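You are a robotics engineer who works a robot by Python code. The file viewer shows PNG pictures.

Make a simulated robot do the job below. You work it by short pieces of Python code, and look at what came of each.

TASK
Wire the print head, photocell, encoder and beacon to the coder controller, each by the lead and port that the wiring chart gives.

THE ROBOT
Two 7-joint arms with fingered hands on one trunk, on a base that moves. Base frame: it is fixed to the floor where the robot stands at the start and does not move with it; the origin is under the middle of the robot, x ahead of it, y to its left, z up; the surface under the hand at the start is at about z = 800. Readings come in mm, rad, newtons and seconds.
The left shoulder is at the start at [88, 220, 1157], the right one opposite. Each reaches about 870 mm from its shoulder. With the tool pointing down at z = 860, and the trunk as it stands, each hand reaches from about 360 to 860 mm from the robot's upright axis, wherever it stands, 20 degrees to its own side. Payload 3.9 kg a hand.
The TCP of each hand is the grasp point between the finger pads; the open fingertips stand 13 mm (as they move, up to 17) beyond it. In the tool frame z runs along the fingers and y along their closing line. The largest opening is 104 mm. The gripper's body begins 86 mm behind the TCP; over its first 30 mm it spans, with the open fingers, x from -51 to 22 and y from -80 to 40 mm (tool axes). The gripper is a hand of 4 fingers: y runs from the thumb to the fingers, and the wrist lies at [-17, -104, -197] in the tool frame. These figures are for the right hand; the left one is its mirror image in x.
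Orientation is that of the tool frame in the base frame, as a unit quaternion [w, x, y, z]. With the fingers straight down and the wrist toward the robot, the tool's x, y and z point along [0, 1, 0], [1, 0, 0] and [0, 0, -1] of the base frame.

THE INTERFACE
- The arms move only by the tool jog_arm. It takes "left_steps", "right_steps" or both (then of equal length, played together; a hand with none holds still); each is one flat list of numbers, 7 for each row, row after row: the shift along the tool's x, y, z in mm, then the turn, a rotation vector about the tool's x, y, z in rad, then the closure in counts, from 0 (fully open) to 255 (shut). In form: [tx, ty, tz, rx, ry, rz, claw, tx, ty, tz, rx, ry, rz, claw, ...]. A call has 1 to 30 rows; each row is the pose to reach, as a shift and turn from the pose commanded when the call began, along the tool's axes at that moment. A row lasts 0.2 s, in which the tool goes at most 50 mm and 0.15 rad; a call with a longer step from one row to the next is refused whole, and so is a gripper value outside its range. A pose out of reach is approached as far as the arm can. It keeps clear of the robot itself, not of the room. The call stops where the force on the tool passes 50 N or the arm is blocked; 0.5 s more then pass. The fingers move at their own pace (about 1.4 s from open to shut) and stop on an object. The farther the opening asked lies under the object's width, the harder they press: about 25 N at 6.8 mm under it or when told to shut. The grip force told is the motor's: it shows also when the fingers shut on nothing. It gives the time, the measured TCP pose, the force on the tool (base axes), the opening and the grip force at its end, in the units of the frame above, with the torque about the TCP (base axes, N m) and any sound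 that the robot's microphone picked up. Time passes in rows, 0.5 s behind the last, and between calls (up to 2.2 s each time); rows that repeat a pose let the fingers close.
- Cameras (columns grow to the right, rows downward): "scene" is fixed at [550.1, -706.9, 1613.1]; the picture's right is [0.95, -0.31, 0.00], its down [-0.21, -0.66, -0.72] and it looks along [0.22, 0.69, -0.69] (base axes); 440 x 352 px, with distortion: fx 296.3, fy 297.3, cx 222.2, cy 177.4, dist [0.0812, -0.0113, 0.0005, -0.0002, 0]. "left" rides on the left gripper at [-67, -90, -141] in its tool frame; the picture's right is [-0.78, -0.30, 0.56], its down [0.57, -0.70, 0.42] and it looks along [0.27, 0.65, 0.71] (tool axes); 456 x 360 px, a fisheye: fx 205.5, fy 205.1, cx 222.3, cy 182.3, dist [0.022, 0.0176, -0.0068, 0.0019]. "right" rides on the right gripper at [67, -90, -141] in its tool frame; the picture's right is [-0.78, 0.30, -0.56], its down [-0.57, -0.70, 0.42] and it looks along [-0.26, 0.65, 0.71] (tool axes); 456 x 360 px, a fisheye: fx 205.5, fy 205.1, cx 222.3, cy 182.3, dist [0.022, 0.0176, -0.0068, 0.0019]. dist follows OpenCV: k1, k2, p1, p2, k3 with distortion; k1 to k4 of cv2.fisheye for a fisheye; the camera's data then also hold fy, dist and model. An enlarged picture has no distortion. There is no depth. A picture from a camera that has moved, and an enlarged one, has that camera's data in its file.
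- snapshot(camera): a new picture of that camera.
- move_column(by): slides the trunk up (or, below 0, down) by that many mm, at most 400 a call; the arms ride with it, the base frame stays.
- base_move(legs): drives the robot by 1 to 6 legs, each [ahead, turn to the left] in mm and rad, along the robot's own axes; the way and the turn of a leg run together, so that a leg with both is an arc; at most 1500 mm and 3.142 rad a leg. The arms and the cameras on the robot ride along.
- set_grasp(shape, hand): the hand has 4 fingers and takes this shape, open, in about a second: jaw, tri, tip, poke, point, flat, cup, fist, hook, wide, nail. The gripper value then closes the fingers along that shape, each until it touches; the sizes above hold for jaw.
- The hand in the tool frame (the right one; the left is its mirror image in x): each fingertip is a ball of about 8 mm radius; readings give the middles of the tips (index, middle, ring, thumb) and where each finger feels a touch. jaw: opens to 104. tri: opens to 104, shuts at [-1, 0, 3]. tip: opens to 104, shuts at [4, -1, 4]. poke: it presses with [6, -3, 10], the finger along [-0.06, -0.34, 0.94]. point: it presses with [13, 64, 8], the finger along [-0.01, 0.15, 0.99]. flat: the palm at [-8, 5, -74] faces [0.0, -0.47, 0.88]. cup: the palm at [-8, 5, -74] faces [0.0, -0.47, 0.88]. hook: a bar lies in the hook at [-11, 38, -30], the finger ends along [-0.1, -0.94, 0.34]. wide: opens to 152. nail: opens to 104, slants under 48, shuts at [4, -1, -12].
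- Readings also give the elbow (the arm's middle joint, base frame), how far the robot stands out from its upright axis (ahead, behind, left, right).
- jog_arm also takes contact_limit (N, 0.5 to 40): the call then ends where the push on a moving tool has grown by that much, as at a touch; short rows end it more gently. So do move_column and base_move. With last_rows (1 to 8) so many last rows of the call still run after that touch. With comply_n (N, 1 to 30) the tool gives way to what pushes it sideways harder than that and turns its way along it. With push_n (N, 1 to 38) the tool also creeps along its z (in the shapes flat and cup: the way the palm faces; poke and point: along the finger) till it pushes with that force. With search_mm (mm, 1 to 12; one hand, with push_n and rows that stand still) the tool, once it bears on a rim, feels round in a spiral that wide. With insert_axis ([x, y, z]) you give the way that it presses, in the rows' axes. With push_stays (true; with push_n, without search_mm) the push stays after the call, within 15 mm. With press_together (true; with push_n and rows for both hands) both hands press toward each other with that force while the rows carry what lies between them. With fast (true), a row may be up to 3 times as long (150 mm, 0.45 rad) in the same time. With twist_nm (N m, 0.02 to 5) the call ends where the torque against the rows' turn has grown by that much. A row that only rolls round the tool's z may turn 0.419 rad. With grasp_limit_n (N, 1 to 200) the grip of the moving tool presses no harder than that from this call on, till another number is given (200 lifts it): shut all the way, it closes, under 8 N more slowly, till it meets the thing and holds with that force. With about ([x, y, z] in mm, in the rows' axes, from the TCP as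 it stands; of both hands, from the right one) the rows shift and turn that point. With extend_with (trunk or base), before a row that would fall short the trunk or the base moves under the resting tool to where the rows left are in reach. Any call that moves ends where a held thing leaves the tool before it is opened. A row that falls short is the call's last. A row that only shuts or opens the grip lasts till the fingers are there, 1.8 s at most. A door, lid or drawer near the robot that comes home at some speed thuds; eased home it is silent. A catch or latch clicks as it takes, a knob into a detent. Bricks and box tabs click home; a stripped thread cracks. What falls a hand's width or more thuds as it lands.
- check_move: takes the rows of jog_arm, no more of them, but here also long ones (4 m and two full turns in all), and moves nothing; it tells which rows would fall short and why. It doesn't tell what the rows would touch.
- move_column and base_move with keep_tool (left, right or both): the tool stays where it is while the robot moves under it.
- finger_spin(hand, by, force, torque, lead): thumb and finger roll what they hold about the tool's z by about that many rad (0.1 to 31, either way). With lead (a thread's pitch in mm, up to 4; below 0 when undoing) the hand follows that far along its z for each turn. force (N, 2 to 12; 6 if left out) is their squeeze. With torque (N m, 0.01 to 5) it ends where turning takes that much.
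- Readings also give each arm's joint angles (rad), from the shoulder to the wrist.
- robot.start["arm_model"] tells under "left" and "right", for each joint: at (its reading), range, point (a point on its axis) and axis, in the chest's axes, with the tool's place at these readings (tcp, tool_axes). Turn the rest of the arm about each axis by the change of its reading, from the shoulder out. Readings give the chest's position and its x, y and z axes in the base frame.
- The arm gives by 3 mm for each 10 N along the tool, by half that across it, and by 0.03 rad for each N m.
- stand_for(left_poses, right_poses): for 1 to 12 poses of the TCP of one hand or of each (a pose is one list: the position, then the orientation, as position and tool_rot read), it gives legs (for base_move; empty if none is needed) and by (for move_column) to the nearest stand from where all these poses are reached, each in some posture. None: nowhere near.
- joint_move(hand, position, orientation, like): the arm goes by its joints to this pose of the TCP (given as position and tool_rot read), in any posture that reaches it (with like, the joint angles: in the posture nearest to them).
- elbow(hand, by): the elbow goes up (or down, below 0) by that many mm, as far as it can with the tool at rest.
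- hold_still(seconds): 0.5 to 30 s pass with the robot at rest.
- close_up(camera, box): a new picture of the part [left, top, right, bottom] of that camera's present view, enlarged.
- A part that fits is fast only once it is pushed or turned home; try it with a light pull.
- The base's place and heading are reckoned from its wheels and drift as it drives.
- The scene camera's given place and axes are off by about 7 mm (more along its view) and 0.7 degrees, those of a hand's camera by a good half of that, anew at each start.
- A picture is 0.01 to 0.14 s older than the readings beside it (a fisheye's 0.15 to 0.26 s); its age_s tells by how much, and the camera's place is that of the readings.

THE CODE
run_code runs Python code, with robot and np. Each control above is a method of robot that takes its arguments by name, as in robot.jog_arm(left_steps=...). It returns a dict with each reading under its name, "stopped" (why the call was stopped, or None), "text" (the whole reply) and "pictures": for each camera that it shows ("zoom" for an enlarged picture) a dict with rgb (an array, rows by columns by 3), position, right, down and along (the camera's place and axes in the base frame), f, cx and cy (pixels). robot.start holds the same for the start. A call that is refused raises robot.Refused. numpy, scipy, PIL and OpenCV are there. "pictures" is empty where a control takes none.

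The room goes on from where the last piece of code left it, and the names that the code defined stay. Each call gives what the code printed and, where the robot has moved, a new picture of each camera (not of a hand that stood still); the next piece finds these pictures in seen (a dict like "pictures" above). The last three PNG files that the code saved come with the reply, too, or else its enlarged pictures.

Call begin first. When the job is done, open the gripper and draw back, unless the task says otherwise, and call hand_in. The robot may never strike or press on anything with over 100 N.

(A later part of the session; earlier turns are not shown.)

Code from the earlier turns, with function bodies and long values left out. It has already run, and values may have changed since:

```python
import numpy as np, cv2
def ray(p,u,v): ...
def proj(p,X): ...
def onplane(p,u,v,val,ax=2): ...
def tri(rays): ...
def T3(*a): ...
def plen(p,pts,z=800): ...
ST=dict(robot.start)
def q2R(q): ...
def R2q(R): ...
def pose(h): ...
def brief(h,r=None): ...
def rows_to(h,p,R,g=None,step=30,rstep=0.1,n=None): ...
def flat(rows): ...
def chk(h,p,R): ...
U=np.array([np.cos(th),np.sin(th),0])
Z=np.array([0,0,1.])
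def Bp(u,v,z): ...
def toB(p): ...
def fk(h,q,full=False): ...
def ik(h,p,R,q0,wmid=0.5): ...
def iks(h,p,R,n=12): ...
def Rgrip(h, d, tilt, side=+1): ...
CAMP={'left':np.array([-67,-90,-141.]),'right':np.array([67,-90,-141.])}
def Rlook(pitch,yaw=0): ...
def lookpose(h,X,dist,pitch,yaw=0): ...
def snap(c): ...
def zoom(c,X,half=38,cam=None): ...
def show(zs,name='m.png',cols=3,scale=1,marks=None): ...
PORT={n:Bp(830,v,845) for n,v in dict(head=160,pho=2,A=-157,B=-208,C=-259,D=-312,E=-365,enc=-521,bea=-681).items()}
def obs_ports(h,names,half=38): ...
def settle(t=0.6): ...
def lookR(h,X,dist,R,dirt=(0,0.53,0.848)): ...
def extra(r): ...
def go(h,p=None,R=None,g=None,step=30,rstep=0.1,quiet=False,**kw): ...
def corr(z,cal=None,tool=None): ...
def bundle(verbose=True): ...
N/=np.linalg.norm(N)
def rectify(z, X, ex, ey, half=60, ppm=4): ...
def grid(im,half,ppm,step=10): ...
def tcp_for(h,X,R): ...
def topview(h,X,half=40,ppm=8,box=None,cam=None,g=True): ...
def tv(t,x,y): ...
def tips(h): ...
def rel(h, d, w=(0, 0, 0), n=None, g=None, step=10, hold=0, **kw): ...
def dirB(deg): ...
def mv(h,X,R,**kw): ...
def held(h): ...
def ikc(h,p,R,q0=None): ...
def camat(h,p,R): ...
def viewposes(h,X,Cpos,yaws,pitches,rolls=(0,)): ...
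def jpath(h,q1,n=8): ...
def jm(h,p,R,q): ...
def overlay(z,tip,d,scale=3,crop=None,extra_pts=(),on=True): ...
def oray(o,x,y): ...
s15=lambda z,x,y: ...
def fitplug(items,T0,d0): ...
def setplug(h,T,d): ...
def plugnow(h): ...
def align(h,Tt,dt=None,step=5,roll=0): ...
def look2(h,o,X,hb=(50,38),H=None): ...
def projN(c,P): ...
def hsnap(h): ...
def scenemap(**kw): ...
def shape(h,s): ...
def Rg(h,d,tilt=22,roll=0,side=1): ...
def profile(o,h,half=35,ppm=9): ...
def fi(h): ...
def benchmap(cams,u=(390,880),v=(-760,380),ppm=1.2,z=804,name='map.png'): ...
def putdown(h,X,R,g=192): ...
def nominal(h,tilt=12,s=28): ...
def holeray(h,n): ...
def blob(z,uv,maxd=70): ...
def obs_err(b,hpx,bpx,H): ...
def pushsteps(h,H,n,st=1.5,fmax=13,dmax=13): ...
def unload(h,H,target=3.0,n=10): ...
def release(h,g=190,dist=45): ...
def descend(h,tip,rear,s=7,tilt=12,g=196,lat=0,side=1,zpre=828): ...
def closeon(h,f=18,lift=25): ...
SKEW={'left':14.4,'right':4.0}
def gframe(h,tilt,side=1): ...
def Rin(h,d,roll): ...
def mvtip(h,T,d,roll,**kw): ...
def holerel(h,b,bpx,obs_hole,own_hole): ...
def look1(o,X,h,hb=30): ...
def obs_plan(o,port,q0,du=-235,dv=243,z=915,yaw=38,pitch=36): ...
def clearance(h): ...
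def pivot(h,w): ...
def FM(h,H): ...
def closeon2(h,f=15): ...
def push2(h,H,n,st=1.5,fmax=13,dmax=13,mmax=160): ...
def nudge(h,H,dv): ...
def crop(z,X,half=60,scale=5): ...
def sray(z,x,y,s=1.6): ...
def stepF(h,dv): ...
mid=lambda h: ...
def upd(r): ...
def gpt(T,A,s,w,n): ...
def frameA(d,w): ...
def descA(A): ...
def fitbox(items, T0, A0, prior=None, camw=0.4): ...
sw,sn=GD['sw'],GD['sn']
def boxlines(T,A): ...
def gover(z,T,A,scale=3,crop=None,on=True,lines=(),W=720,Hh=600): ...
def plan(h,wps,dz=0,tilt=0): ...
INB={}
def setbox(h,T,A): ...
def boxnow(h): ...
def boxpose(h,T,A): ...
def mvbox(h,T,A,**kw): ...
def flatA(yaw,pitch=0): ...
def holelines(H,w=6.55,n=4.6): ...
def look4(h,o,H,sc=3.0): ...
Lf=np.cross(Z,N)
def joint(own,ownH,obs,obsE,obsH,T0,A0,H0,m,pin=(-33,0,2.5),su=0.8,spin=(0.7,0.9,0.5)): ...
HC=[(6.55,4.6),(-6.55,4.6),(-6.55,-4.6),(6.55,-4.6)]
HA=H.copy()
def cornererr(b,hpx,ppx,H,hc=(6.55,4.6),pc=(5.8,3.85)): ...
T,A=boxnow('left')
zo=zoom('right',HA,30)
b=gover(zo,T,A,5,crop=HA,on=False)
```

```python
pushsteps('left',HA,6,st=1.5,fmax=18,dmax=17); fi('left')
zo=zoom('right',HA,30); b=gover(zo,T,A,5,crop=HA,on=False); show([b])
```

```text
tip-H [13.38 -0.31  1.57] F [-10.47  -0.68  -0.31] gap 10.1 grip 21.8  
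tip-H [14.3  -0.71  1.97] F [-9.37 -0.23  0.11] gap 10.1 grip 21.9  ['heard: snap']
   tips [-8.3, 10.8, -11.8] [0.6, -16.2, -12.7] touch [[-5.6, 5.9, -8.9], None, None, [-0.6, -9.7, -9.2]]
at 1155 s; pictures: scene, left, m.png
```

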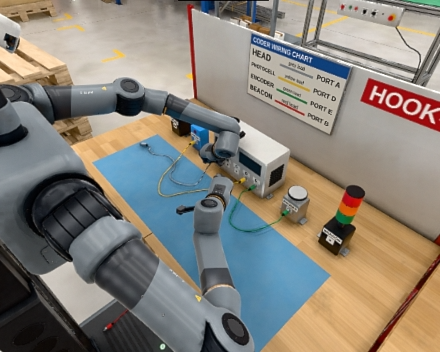

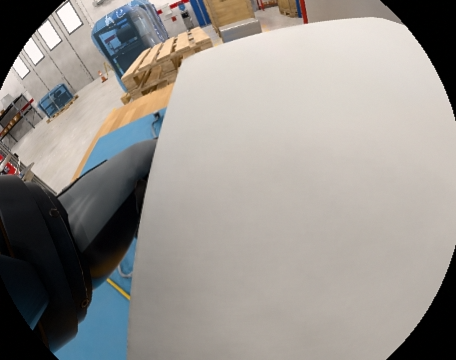

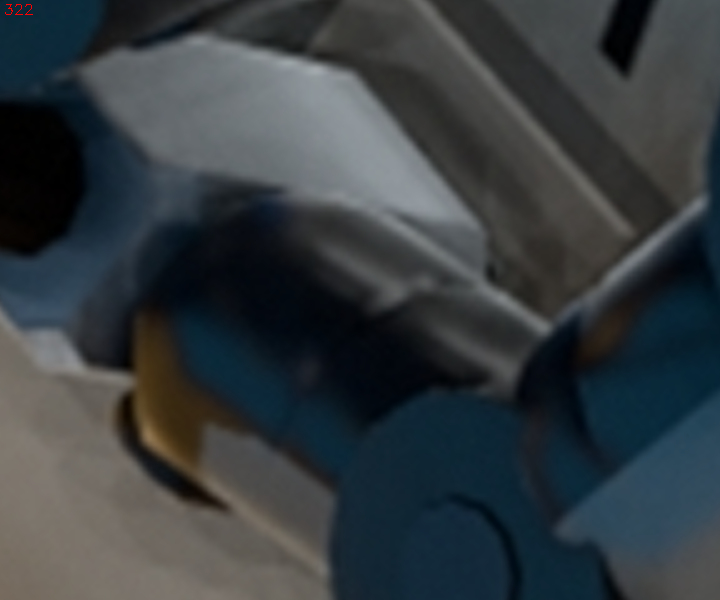

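```python
pushsteps('left',HA,2,st=1.0,fmax=13,dmax=17)
unload('left',HA,3.0)
r=rel('left',N*1.0,n=1,hold=2,grasp_limit_n=8); print(toB(ST['left_mean force']))
r=rel('left',-N*1.0,n=1,g=255,hold=2,grasp_limit_n=3); print(toB(ST['left_mean force']))
r=rel('left',-N*2,n=1,g=196,hold=3); print(toB(ST['left_mean force'])); fi('left')
r=rel('left',Z*22-N*10,step=3,contact_limit=3)
r=rel('left',Z*25-N*70,step=10,contact_limit=4); settle()
zl=zoom('left',HA-N*20,38); zo=zoom('right',HA-N*20,30); show([zl,zo],scale=1.6)
```

```text
tip-H [14.23 -0.67  1.79] F [-9.36 -0.29 -0.24] gap 10.1 grip 22.1  
tip-H [14.45 -0.73  1.69] F [-11.49   0.01  -0.54] gap 10.1 grip 22.2  
 back -2.0 tip-H [14.18 -0.75  1.83] F [-8.06 -1.53 -0.71] 
 back -2.0 tip-H [14.41 -0.07  0.69] F [-3.46 -1.05 -1.72] 
 back -1.6 tip-H [14.06 -0.18  0.66] F [-1.71 -2.62 -0.56] 
 back -1.2 tip-H [13.31  0.04  3.17] F [ 2.34 -3.08  0.02] 
left B [ 814.11 -152.87  839.7 ] F [-0.32 -1.5   0.2 ] gap 10.5 grip 8.6  
[ 0.38 -2.65 -0.15]
left B [ 813.82 -152.53  840.  ] F [ 0.68 -1.71 -0.1 ] gap 10.9 grip 2.9  
[ 1.11 -1.66 -1.15]
left B [ 811.42 -150.52  840.1 ] F [-1.06 -0.2   0.4 ] gap 25.6 grip 0.0  
[ 0.38  0.17 -0.28]
   tips [-8.1, 19.1, -12.3] [-0.3, -21.0, -14.2] touch None
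left B [ 801.73 -151.05  863.5 ] F [-0.3 -0.2  0.2] gap 24.7 grip 0.1  
left B [ 730.45 -153.36  887.8 ] F [-0.54 -0.75  1.  ] gap 24.7 grip 0.0
at 1173 s; pictures: scene, left, m.png
```

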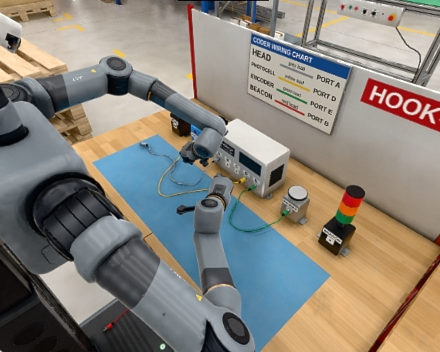

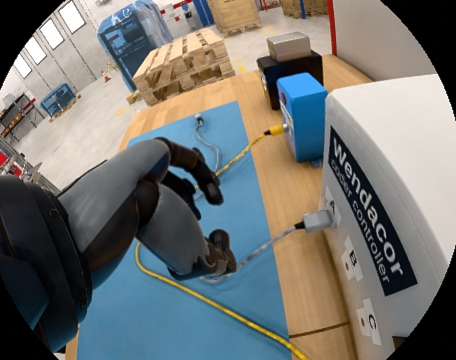

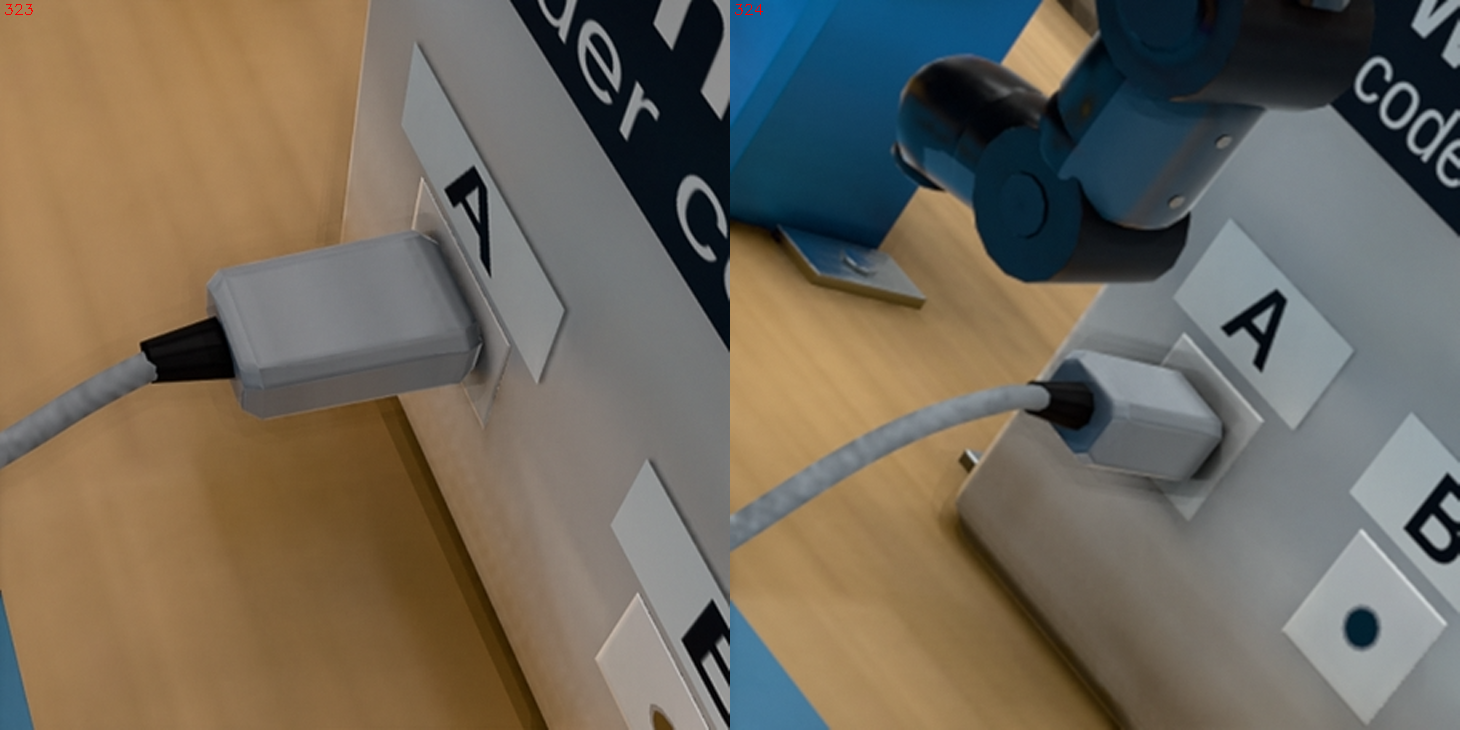

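```python
SKEW['left']=8
plan('left',[((660,-100,930),10,0),((640,50,930),55,0),((655,140,880),100,0),((650,185,809),115,0)],tilt=15)
for X,yaw in [((660,-100,935),10),((640,50,930),55),((655,140,880),100)]:
    r=mv('left',Bp(*X),Rg('left',dirB(yaw),15,0),g=190,step=25,rstep=0.1)
    if not r['ok']: break
settle(); t=topview('left',Bp(652,175,809),45,8); show([t])
```

```text
(660, -100, 930) 10 0 [ 1.77  0.74 -1.97  1.72 -1.58  1.6   0.05] 0.0 0.40 elb [ 541.   42. 1304.] wr [ 629. -220. 1102.]
(640, 50, 930) 55 0 [ 1.61  1.1  -1.97  1.59 -1.39  1.69  0.28] 0.0 0.32 elb [ 490.  141. 1284.] wr [ 702.  -57. 1102.]
(655, 140, 880) 100 0 [ 1.3   1.11 -1.84  1.05 -1.12  1.71  0.46] 0.0 0.29 elb [ 479.  161. 1217.] wr [ 775.  109. 1052.]
(650, 185, 809) 115 0 [ 1.07  0.98 -1.73  0.66 -1.06  1.7   0.42] 0.0 0.31 elb [ 478.  149. 1151.] wr [774. 186. 981.]
left B [659.3  -98.27 921.4 ] err 1.0 0.002 F [ 0.66 -0.5  -0.9 ] gap 26.3 grip 0.0 q [ 1.58  0.81 -1.74  1.73 -1.74  1.77  0.04] elb [ 535.   71. 1264.]  
left B [639.46  50.9  917.8 ] err 1.8 0.003 F [ 0.81 -0.13  0.7 ] gap 26.3 grip 0.1 q [ 1.44  1.14 -1.73  1.58 -1.51  1.8   0.29] elb [ 482.  156. 1254.]  
left B [655.14 140.04 866.3 ] err 1.6 0.003 F [ 0.28 -0.12  1.4 ] gap 26.4 grip 0.1 q [ 1.22  1.11 -1.69  1.04 -1.22  1.76  0.48] elb [ 473.  171. 1206.]
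at 1180 s; pictures: scene, left, m.png
```

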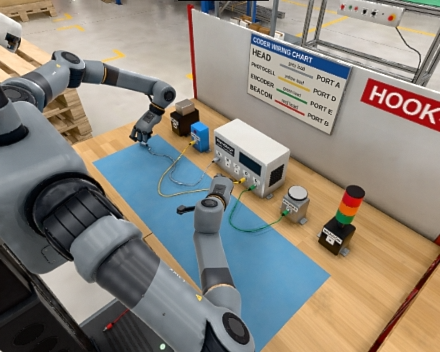

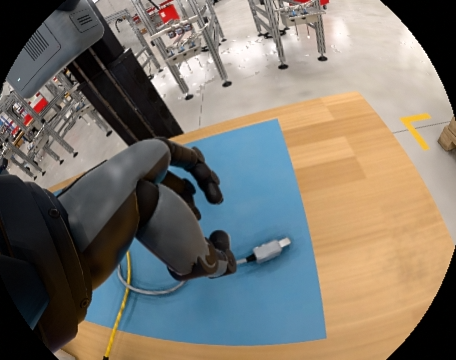

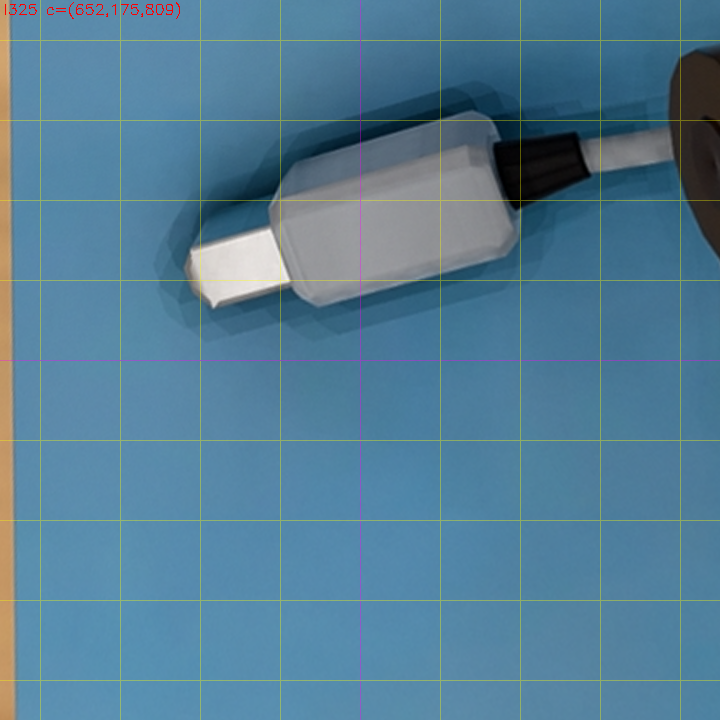

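```python
rear=tv(t,502,177); tip=tv(t,183,258)
SKEW['left']=15
plan('left',[((660,160,870),80,0),((680,160,880),40,-45),((700,160,860),0,-88),((814,160,850),0,-88)],tilt=20)
SKEW['left']=8
z=descend('left',tip,rear,s=9,tilt=20,g=196,zpre=838); fi('left')
show([z],scale=1.6)
```

```text
(660, 160, 870) 80 0 [ 1.32  1.11 -1.85  1.12 -1.33  1.67  0.38] 0.0 0.34 elb [ 479.  161. 1221.] wr [ 761.   88. 1041.]
(680, 160, 880) 40 -45 [ 0.84  1.68 -1.33  1.71 -1.46  0.87 -0.26] 0.0 0.81 elb [ 328.  242. 1252.] wr [ 612.  158. 1081.]
(700, 160, 860) 0 -88 [ 0.63  1.33 -1.37  0.97 -0.32  1.29 -1.93] 0.0 0.71 elb [ 366.  226. 1154.] wr [646. 327. 978.]
(814, 160, 850) 0 -88 [ 1.01  0.83 -2.57  0.29  0.7   1.51 -2.03] 15.5 0.00 elb [ 470.  137. 1108.] wr [743. 315. 977.]
len 41.1 yaw 104 [672.66 165.97 809.  ]
left B [670.1  163.76 822.7 ] err 3.2 0.006 F [ 0.24 -0.21  0.7 ] gap 23.9 grip 0.1 q [ 1.16  0.93 -1.72  0.73 -1.23  1.76  0.43] elb [ 495.  135. 1165.]  
left B [672.02 166.97 802.  ] F [-0.55  0.24 -0.4 ] gap 23.9 grip 0.1  
left B [672.37 166.27 796.2 ] F [0.51 1.19 2.3 ] gap 23.8 grip 0.0 stopped in row 12 (left hand): the force on the tool changed by as much as was asked; the commanded pose now lies on the row's line, as far along as the tool got ["stopped in row 12 (left hand): the force on the tool changed by as much as was asked; the commanded pose now lies on the row's line, as far along as the tool got"]
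[-0.06 -0.16  2.43] [array([653.44, 163.31, 810.81]), array([692.34, 171.82, 809.04])] [  0.9    0.5  -28.42]
   tips [-9.1, 18.6, -12.4] [-1.9, -20.6, -12.8] touch [None, None, None, [5.6, -17.5, -5.0]]
at 1187 s; pictures: scene, left, m.png
```

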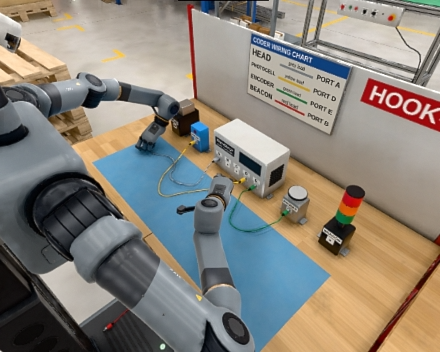

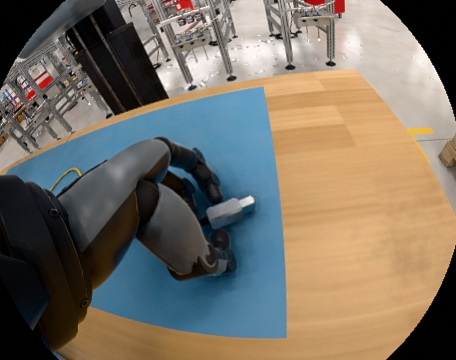

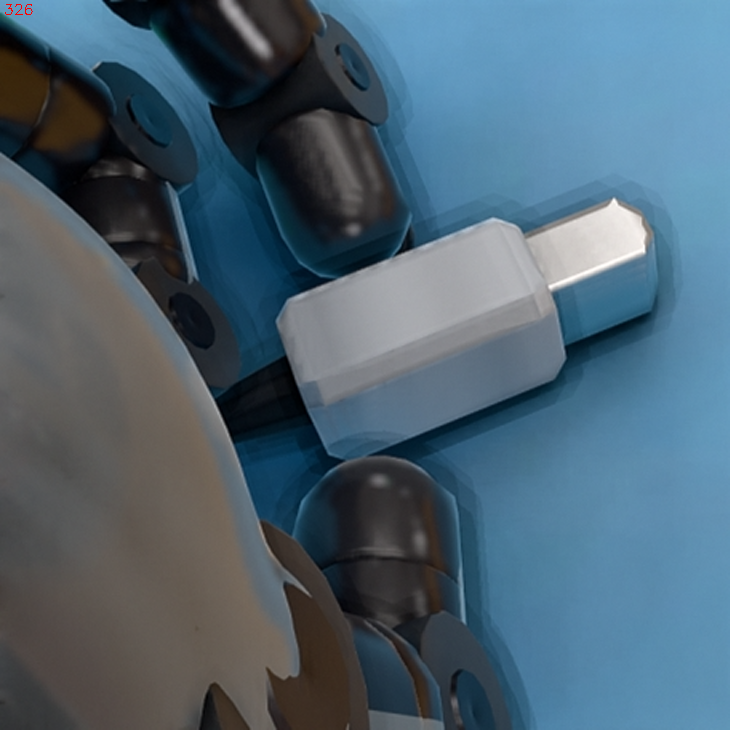

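```python
r=rel('left',Z*1.1,n=1,hold=3); print(toB(ST['left_mean force']),[toB(x) for x in tips('left')])
r=rel('left',[0,0,0],n=1,g=255,hold=3,grasp_limit_n=5); fi('left'); z1=zoom('left',held('left'),45)
r=rel('left',Z*4,n=6,hold=1); r=rel('left',Z*20,n=6,hold=2)
for ff in (10,15): r=rel('left',[0,0,0],n=1,g=255,hold=3,grasp_limit_n=ff); fi('left')
z2=zoom('left',held('left'),45); show([z1,z2],scale=1.6)
```

```text
left B [673.44 166.47 797.7 ] F [ 0.01 -0.22  1.1 ] gap 23.4 grip 0.0  
[-0.14 -0.05  0.38] [array([654.51, 163.36, 812.35]), array([694.38, 170.63, 809.38])]
left B [673.3  166.41 797.5 ] F [-0.25 -0.33  0.4 ] gap 9.2 grip 4.8  
   tips [-7.7, 9.4, -11.8] [-0.2, -15.1, -13.4] touch [[-6.1, 4.4, -11.0], None, None, [-0.6, -9.5, -13.3]]
left B [672.15 166.26 801.5 ] F [-0.92 -0.37  0.  ] gap 8.9 grip 5.1  
left B [670.59 166.93 820.6 ] F [-0.77  0.22  0.5 ] gap 8.9 grip 4.8  
left B [670.55 166.83 820.4 ] F [0.35 0.07 0.1 ] gap 8.2 grip 9.7  
   tips [-7.7, 9.4, -11.8] [0.0, -15.4, -14.1] touch [[-5.7, 4.1, -10.0], None, None, [-1.3, -8.8, -12.8]]
left B [670.55 166.83 820.4 ] F [-0.75 -0.22  0.5 ] gap 7.2 grip 15.0  
   tips [-7.4, 9.2, -11.3] [0.7, -14.7, -12.9] touch [[-5.6, 4.0, -8.9], None, None, [-2.7, -9.9, -8.8]]
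at 1195 s; pictures: scene, left, m.png
```

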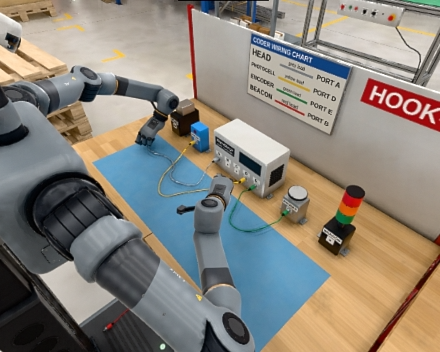

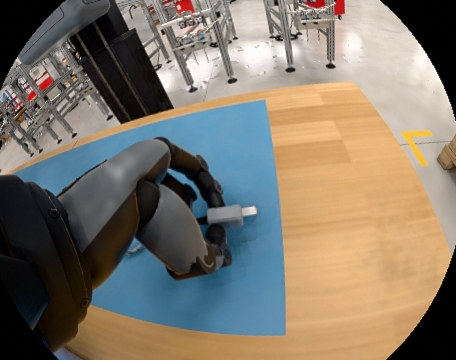

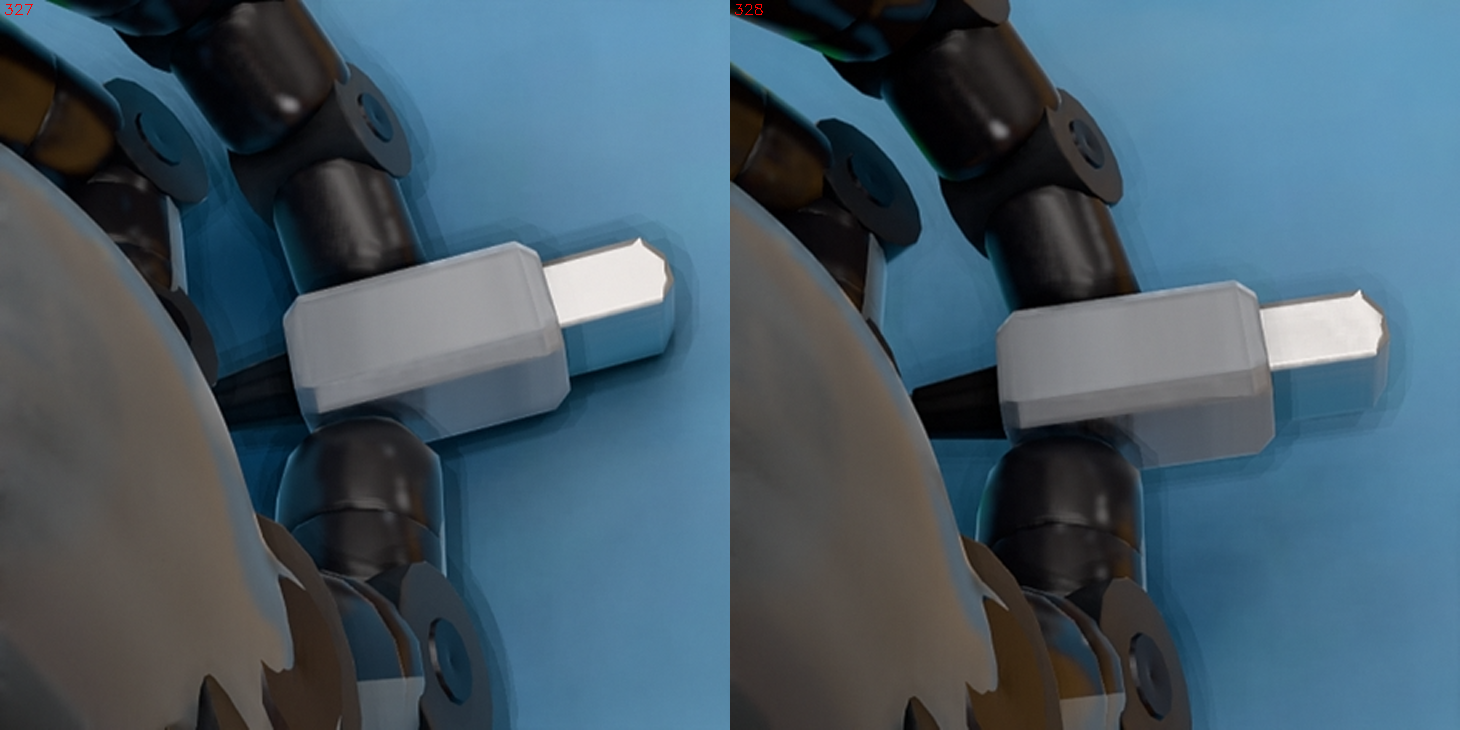

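```python
m=mid('left'); z=z2
it=[(sray(z,x-730,y),c,0) for (x,y),c in[((1360,291),(2,sw,-sn)),((1377,354),(2,sw,sn)),((1260,306),(13,sw,-sn)),((1271,371),(13,sw,sn)),((1376,403),(2,-sw,sn))]]
T,A=fitbox(it,m+dirB(95)*32,frameA(dirB(95),Z),prior=lambda T,A:[0.3*((m-T)@A[:,2]),0.3*((m-T)@A[:,1]-1.5),3*A[2,0],3*A[2,2]])
print(A.T@(m-T)); setbox('left',T,A); print(INB['left'],clearance('left'))
def leanA(yaw,lean,pitch=0):
    d=dirB(yaw)*np.cos(np.radians(pitch))+Z*np.sin(np.radians(pitch)); lf=np.cross(Z,d); lf/=np.linalg.norm(lf); up=np.cross(d,lf); a=np.radians(lean); return frameA(d,np.cos(a)*up+np.sin(a)*lf)
def planb(h,wps,dz=0):
    q=np.array(ST[h+'_joint angles'])
    for X,yaw,le in wps:
        p,R=boxpose(h,Bp(*X),leanA(yaw,le)); q,e,mm=ik(h,p-Z*dz,R,q); J=fk(h,q,True)[2]; print(X,yaw,le,q,'%.1f %.2f'%(e,mm),'elb',toB(J[3]+Z*dz).round(),'wr',toB(J[5]+Z*dz).round(),'cam',toB(p+R@CAMP[h]).round())
W=[((680,190,885),75,10),((700,175,890),40,45),((730,160,880),0,88),((848,160,850),0,88)]
planb('left',W,-120); planb('left',W,-180)
print([toB(x) for x in [ST['right_elbow'],ST['left_elbow']]])
```

```text
tip [669.2  198.98 827.2 ] yaw 99.3 pitch -6.6 w-lean(left+) -2.0 res [0.17 0.26 0.06 0.15 0.06] camoff [0. 0. 0.]
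[-32.69   1.94  -1.08]
(array([-30.72, -11.08,   3.87]), array([[-0.87, -0.43,  0.23],
       [-0.23, -0.07, -0.97],
       [ 0.44, -0.9 , -0.04]])) {'ip': 10.5, 'mcp': 17.2}
(680, 190, 885) 75 10 [ 1.65  1.37 -1.89  1.48 -1.42  1.73  0.46] 0.0 0.27 elb [ 432.  187. 1186.] wr [ 729.   65. 1067.] cam [ 722.  165. 1047.]
(700, 175, 890) 40 45 [ 0.56  1.91 -0.77  1.9  -1.43  1.07 -0.13] 0.0 0.61 elb [ 280.  238. 1183.] wr [ 592.  136. 1085.] cam [ 655.  208. 1049.]
(730, 160, 880) 0 88 [ 0.37  1.65 -0.87  1.35 -0.4   1.24 -1.65] 0.0 0.77 elb [ 302.  249. 1104.] wr [622. 322. 996.] cam [716. 308. 959.]
(848, 160, 850) 0 88 [ 0.89  1.19 -1.28  0.67 -0.45  1.42 -1.66] 0.0 0.58 elb [ 428.  196. 1043.] wr [740. 322. 966.] cam [834. 308. 929.]
(680, 190, 885) 75 10 [ 1.81  1.41 -1.95  1.49 -1.38  1.83  0.42] 0.0 0.18 elb [ 420.  185. 1153.] wr [ 729.   65. 1067.] cam [ 722.  165. 1047.]
(700, 175, 890) 40 45 [ 0.97  1.97 -1.05  1.91 -1.36  1.19 -0.17] 0.0 0.59 elb [ 268.  233. 1139.] wr [ 592.  136. 1085.] cam [ 655.  208. 1049.]
(730, 160, 880) 0 88 [ 0.54  1.78 -1.01  1.41 -0.32  1.28 -1.6 ] 0.0 0.73 elb [ 297.  246. 1084.] wr [622. 322. 996.] cam [716. 308. 959.]
(848, 160, 850) 0 88 [ 0.98  1.3  -1.31  0.79 -0.44  1.44 -1.58] 0.0 0.57 elb [ 418.  208. 1016.] wr [740. 322. 966.] cam [834. 308. 929.]
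[array([ 336.42, -745.51, 1105.5 ]), array([ 497.89,  131.82, 1159.8 ])]
at 1195 s; pictures: none, as the robot has not moved
```

```python
r=rel('right',Z*70,step=20)
r=mvbox('left',Bp(*W[0][0]),leanA(*W[0][1:]),step=15,rstep=0.08)
r=upd(robot.move_column(by=-110,keep_tool='both')); print(r['stopped'],toB(pose('left')[0]),toB(pose('right')[0]),toB(ST['right_elbow']),ST['chest position'])
for X,yaw,le in [W[1],((720,160,885),0,88)]:
    r=mvbox('left',Bp(*X),leanA(yaw,le),step=15,rstep=0.08)
    if not r['ok']: break
settle()
for du,dv,z_,yaw,pitch in [(-220,230,1010,40,20),(-240,260,1000,42,24),(-200,280,1010,50,22)]:
    p,R,q=obs_plan('right',PORT['head'],ST['right_joint angles'],du,dv,z_,yaw,pitch); print(toB(fk('right',q,True)[2][3]))
```

```text
right B [ 675.97 -352.06  974.1 ] F [ 0.76  0.76 -0.3 ] gap 26.4 grip 0.1  
left B [670.93 159.6  874.9 ] err 1.4 0.004 F [-0.08  0.58 -0.2 ] gap 7.2 grip 14.7 q [ 1.32  1.23 -1.75  1.36 -1.53  1.57  0.51] elb [ 456.  183. 1238.]  
None [671.19 159.7  875.7 ] [ 677.06 -351.55  973.2 ] [ 351.2 -762.3 1150.9] [275.8, -167.0, 1138.4]
left B [679.7  152.14 878.9 ] err 1.5 0.004 F [ 0.01 -0.22 -0.9 ] gap 6.5 grip 15.7 q [ 1.32  1.86 -1.67  1.9  -1.52  0.94 -0.09] elb [ 298.  239. 1228.]  
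left B [688.5  148.81 880.9 ] err 1.0 0.005 F [-0.08  0.58 -0.3 ] gap 6.4 grip 15.1 q [ 1.01  1.69 -1.8   1.41 -0.12  1.13 -1.91] elb [ 328.  244. 1184.]  
tcp [758.6  -35.51 908.29] [ 1.21  0.37 -1.37  1.63  0.34 -0.88  1.2 ] e 0.0 m 0.77 [163.27 135.95]
[ 555.52 -493.07 1056.48]
tcp [742.36 -55.95 907.8 ] [ 1.14  0.46 -1.37  1.75  0.2  -0.84  1.25] e 0.0 m 0.76 [164.9  138.18]
[ 547.16 -526.09 1043.91]
tcp [772.72 -58.23 912.98] [ 1.17  0.47 -1.31  1.66  0.45 -0.68  0.96] e 0.0 m 0.86 [167.43 139.78]
[ 551.14 -526.58 1054.69]
at 1206 s; pictures: scene, right, left
```

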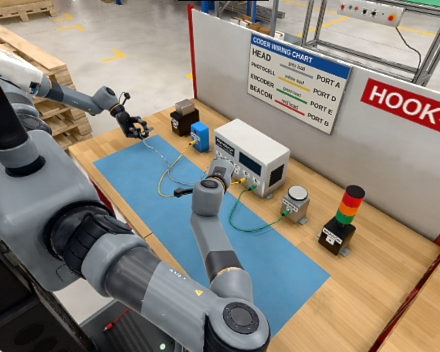

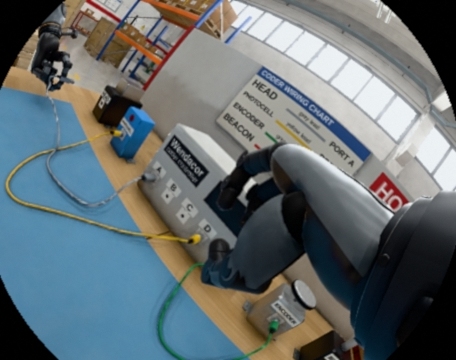

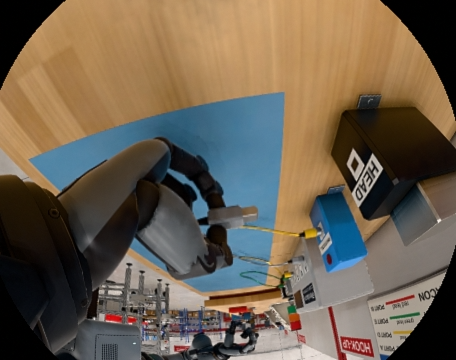

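```python
p,R,q=obs_plan('right',PORT['head'],ST['right_joint angles'],-245,255,1005,42,24)
r=go('right',p+Z*40-U*20,R,step=25); r=go('right',p,R,step=15)
r=rel('left',-Z*20,step=4,contact_limit=2.5)
r=rel('left',-Z*20,step=1.0,contact_limit=2); settle(); T,A=boxnow('left'); print(toB(T),descA(A),toB(ST['left_mean force'])); fi('left')
zo=zoom('right',T-30*N,45); show([zo],scale=2)
```

```text
tcp [737.36 -50.95 912.8 ] [ 1.15  0.45 -1.38  1.76  0.2  -0.86  1.26] e 0.0 m 0.75 [166.58 142.41]
right B [719.26 -50.53 953.3 ] err 2.0 0.004 F [0.3 0.2 0.1] gap 26.4 grip 0.0 q [ 1.2   0.48 -1.33  1.87  0.27 -0.97  1.23] elb [ 551. -524. 1062.]  
right B [736.92 -49.94 911.4 ] err 1.8 0.004 F [ 0.29 -0.34 -0.4 ] gap 26.4 grip 0.1 q [ 1.13  0.44 -1.36  1.76  0.2  -0.87  1.24] elb [ 547. -518. 1040.]  
left B [689.09 148.66 862.1 ] F [ 0.16 -0.39  0.5 ] gap 6.5 grip 14.9  
left B [689.61 148.11 847.6 ] F [-0.28  0.12  1.6 ] gap 6.1 grip 15.1 stopped in row 16 (left hand): the force on the tool changed by as much as was asked; the commanded pose now lies on the row's line, as far along as the tool got ["stopped in row 16 (left hand): the force on the tool changed by as much as was asked; the commanded pose now lies on the row's line, as far along as the tool got"]
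[719.51 157.9  852.3 ] yaw -0.2 pitch 0.1 w-lean(left+) 87.9 [0.33 0.13 1.34]
   tips [-8.3, 8.1, -11.8] [0.6, -15.8, -13.6] touch [[-4.0, 3.1, -8.0], None, None, [-1.0, -10.2, -10.9]]
at 1216 s; pictures: scene, right, left, m.png
```

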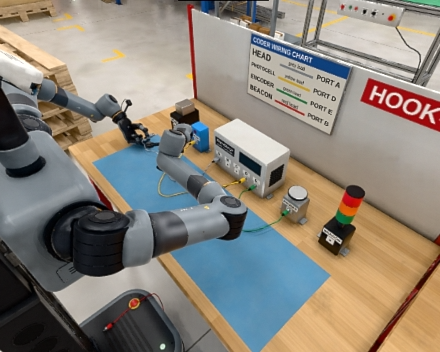

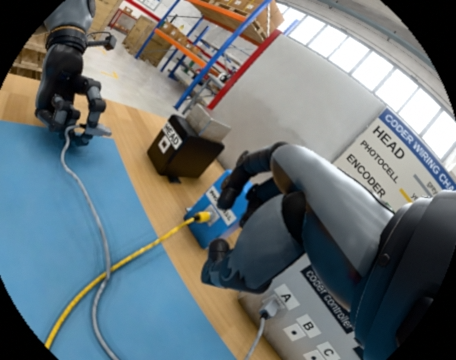

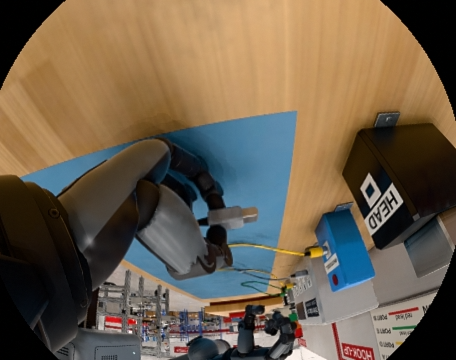

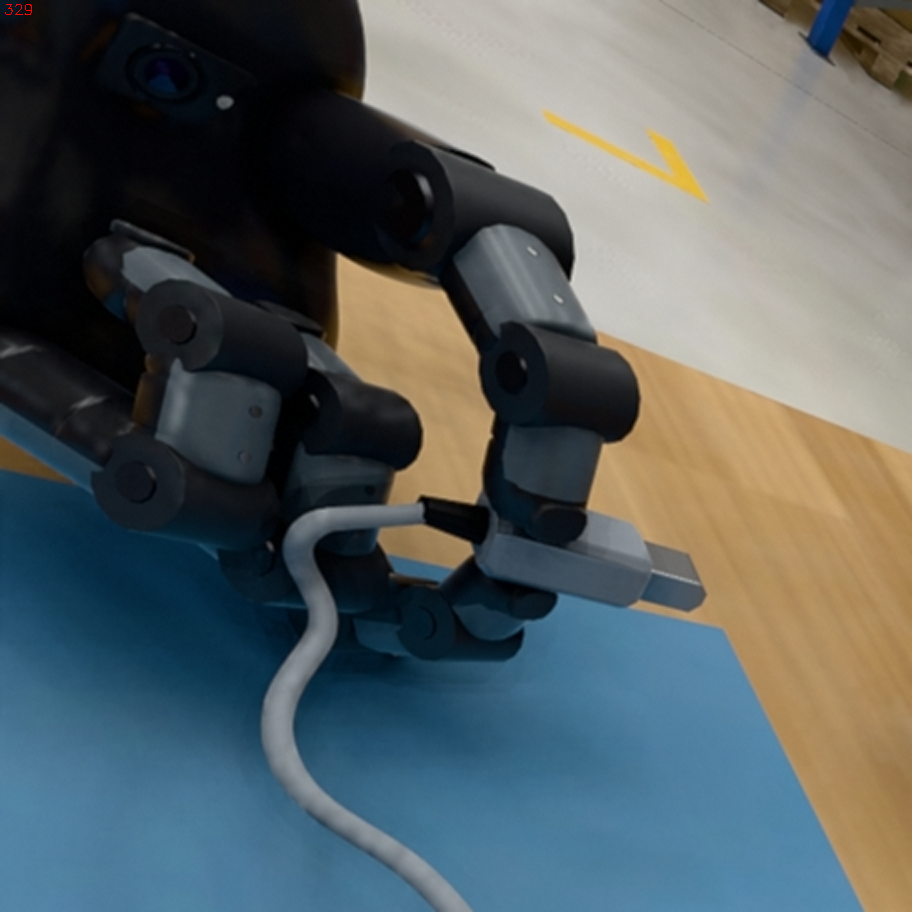

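```python
touchpose=pose('left')
r=rel('left',Z*7+N*30,step=5,contact_limit=3); settle(); HH=PORT['head']; a,ah,b,bh=look4('left','right',HH)
```

```text
left B [719.63 148.84 854.3 ] F [ 0.25 -0.43 -0.1 ] gap 6.1 grip 15.1
at 1219 s; pictures: scene, left, m.png
```

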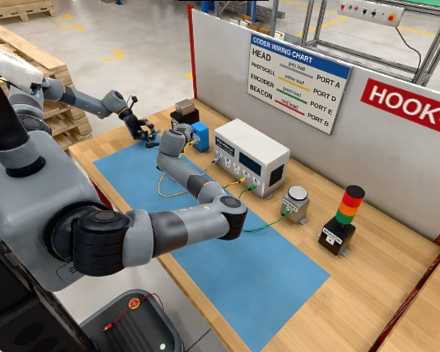

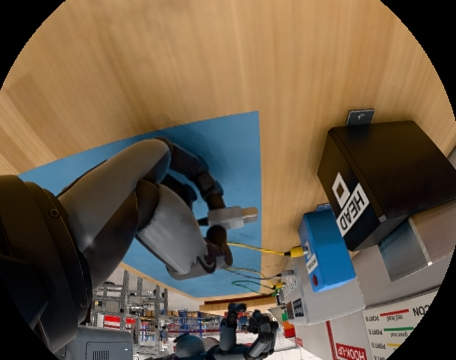

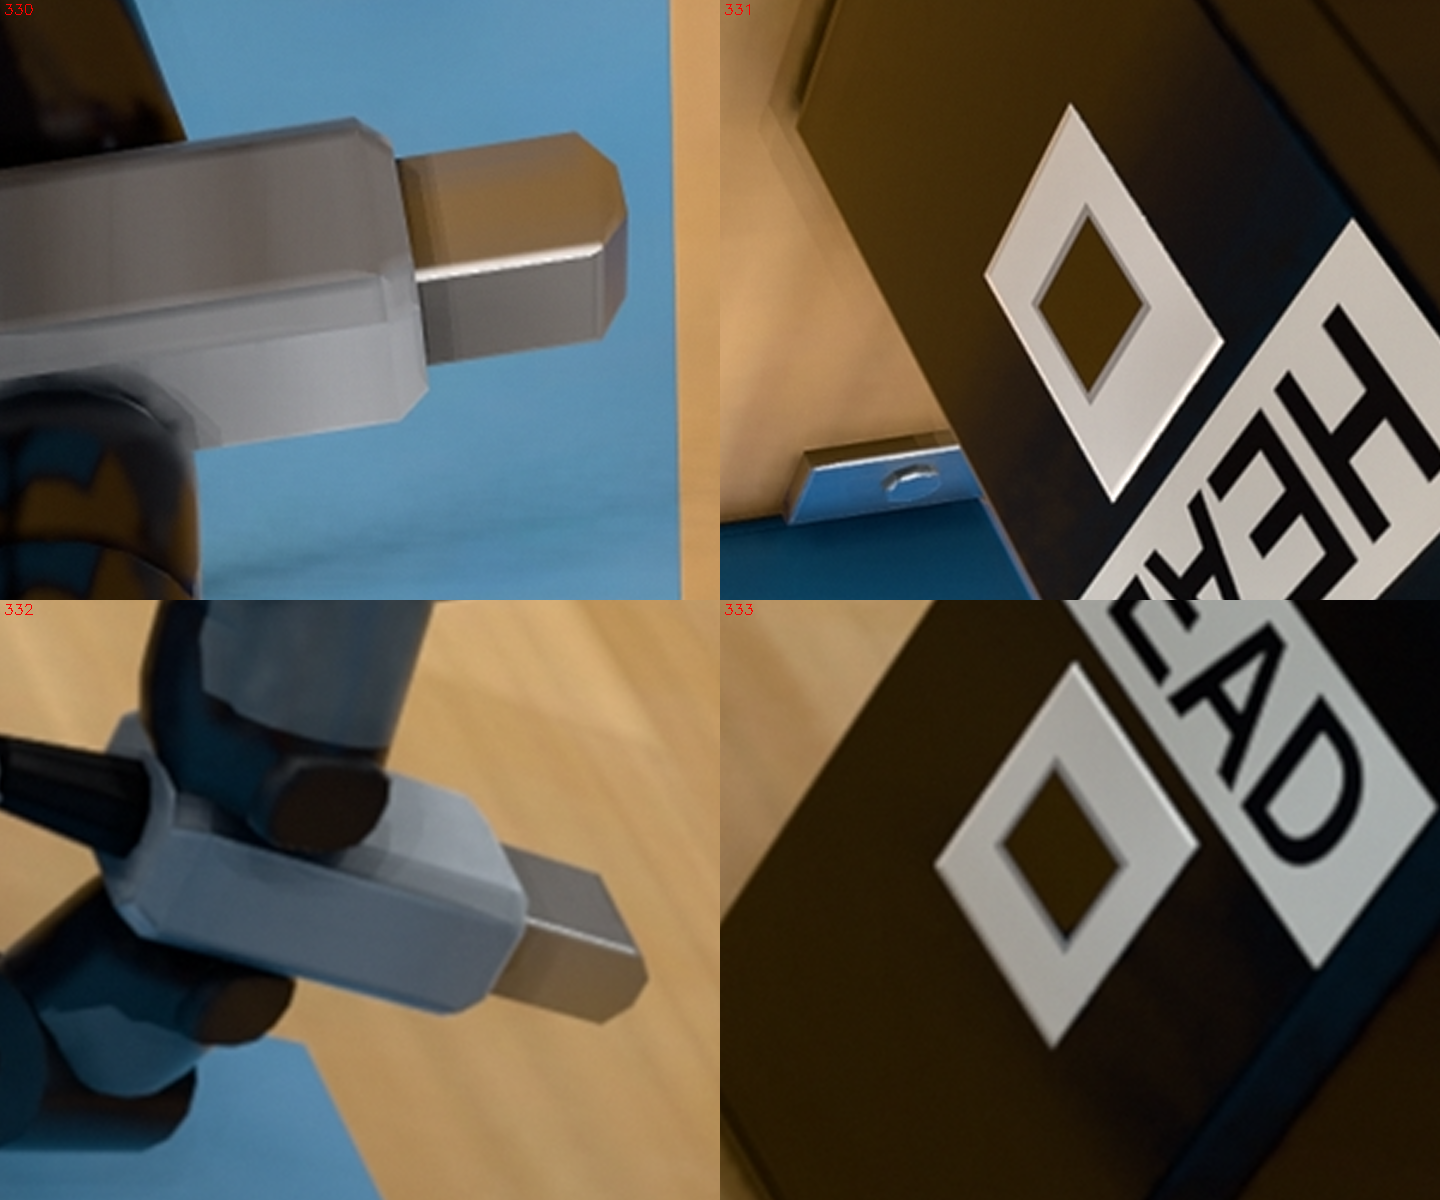

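```python
own=[(oray(a,x,y),c) for (x,y),c in[((577,132),(2,sw,-sn)),((603,246),(2,sw,sn)),((398,159),(13,sw,-sn)),((416,275),(13,sw,sn)),((601,340),(2,-sw,sn)),((427,365),(13,-sw,sn))]]
ownH=[(oray(ah,x-720,y),c) for (x,y),c in zip([(1143,305),(1088,395),(1038,305),(1087,215)],HC)]+[(oray(ah,x-720,y),c) for (x,y),c in zip([(1223,341),(1113,501),(984,275),(1070,103)],[(12.05,12.05),(-12.05,12.05),(-12.05,-12.05),(12.05,-12.05)])]
obsH=[(oray(bh,x-720,y-600),c) for (x,y),c in zip([(1056,765),(1121,863),(1066,942),(1005,845)],HC)]
obs=[(oray(b,x,y-600),c) for (x,y),c in[((600,875),(2,sw,sn)),((636,954),(2,-sw,sn)),((602,1022),(2,-sw,-sn))]]
obsE=[(oray(b,x,y-600),(-7.2,-6.8)) for x,y in[(160,940),(435,1012)]]
T0,A0=boxnow('left'); T,A,H=joint(own,ownH,obs,obsE,obsH,T0,A0,HH,mid('left'),pin=(-32.7,1.5,0),su=2,spin=(1.0,1.5,0.9)); print('was',toB(T0),descA(A0))
show([gover(a['z'],T,A,2.4),gover(b['z'],T,A,3),gover(ah['z'],T,A,2.4,crop=H,lines=holelines(H)),gover(bh['z'],T,A,3,crop=H,lines=holelines(H))],cols=2)
```

```text
tip [754.86 160.34 856.89] yaw -1.5 pitch -0.8 w-lean(left+) 90.1 H [833.71 161.37 849.37] off [ 3.1  -0.91 -1.89] pinch [-36.73   0.67   0.84] rms 0.63 tip-H [-78.85  -0.52   7.51]
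was [750.45 159.2  858.29] yaw -0.0 pitch 0.1 w-lean(left+) 87.9
at 1219 s; pictures: m.png
```

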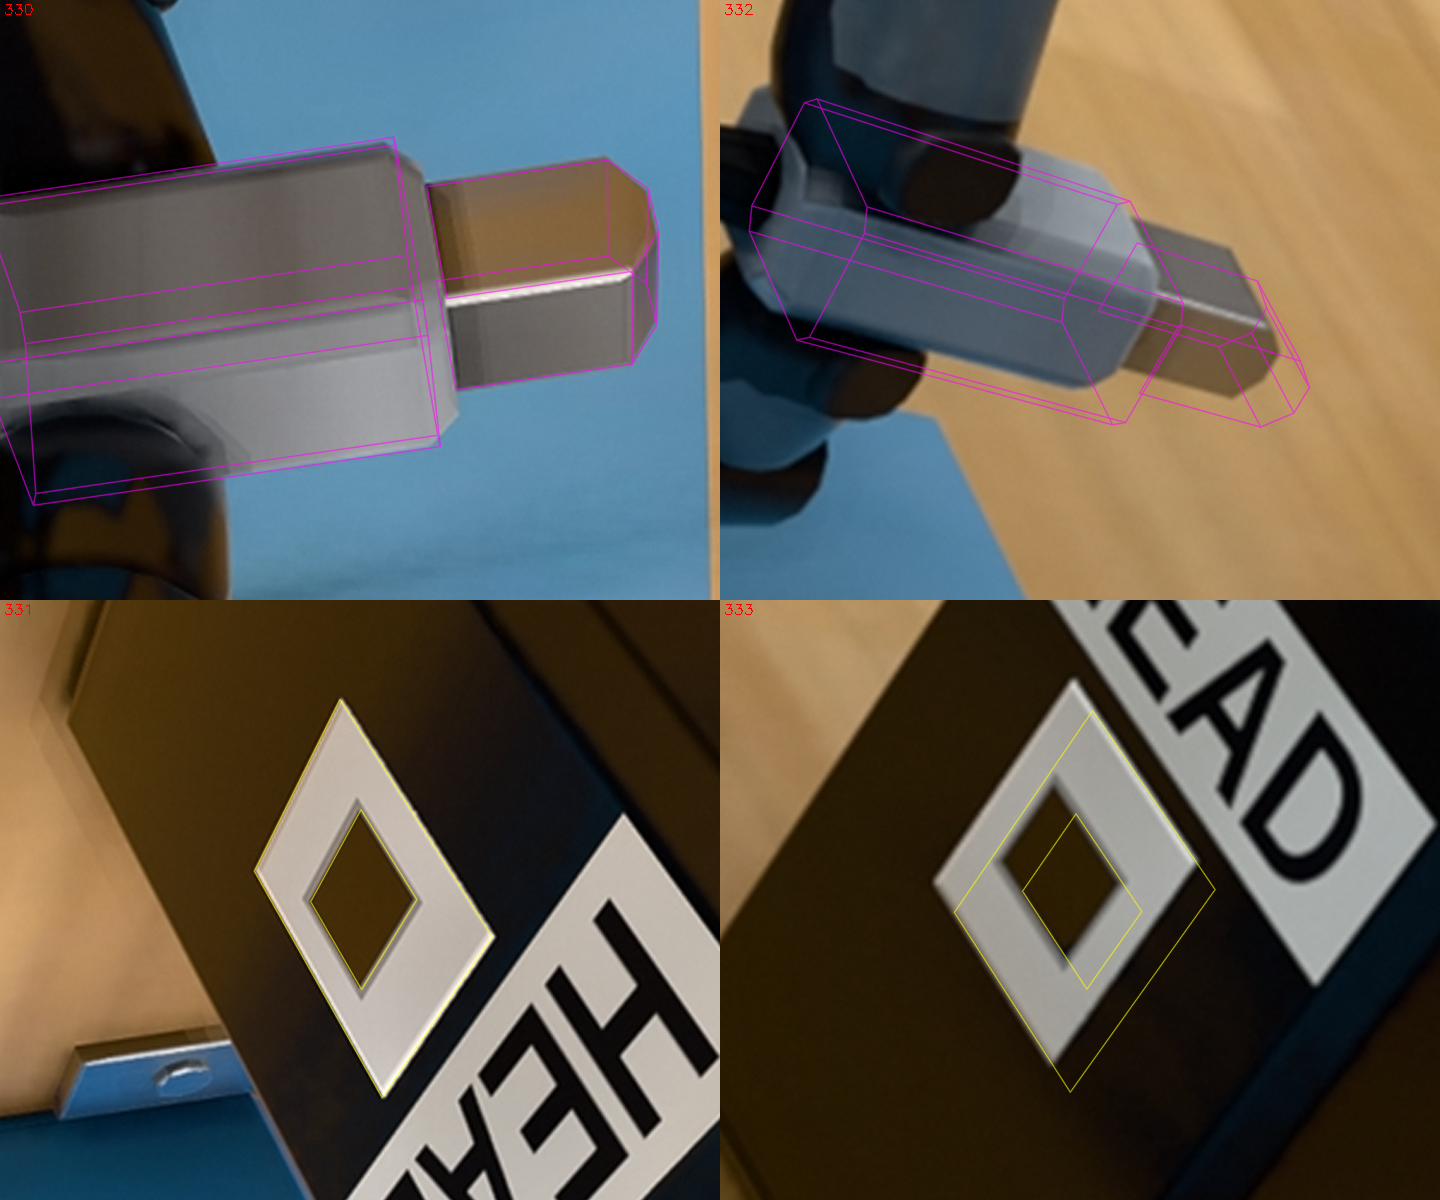

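```python
old=INB['left']; setbox('left',T,A); HH=H.copy(); print(old[0],INB['left'][0],clearance('left'))
p,R=pose('left'); print(R.T@(a['z']['position']-p), R.T@(z2['position']-p), z2['tool'][1].T@(z2['position']-z2['tool'][0]))
Ah=frameA(N,np.cos(np.radians(3))*Lf+np.sin(np.radians(3))*Z); print(descA(Ah))
r=mvbox('left',HH-N*70+Z*4,Ah,step=4,rstep=0.02,contact_limit=2.5)
r=mvbox('left',HH-N*25+Z*1,Ah,step=4,rstep=0.02,contact_limit=2.5); settle(); print(toB(boxnow('left')[0]-HH),toB(ST['left_mean force']))
a,ah,b,bh=look4('left','right',HH)
```

```text
[-30.72 -11.08   3.87] [-35.37 -10.75   4.88] {'ip': 15.8, 'mcp': 23.4}
[ -69.    -89.75 -138.95] [ -29.11 -127.68  -53.82] [ -64.78  -92.29 -142.  ]
yaw 0.4 pitch 0.0 w-lean(left+) 87.0
left B [729.17 150.3  848.7 ] err 2.2 0.008 F [ 0.25 -0.43  0.1 ] gap 6.1 grip 15.0 q [ 1.06  1.55 -1.87  1.28 -0.07  1.06 -1.91] elb [ 364.  235. 1167.]  
left B [772.23 145.67 847.4 ] err 3.5 0.005 F [ 1.09 -0.25 -0.1 ] gap 6.0 grip 15.1 q [ 1.08  1.41 -1.86  1.1  -0.07  1.11 -1.86] elb [ 396.  220. 1142.]  
[-26.65  -3.13   1.75] [-0.12  0.01 -0.17]
at 1224 s; pictures: scene, left, m.png
```

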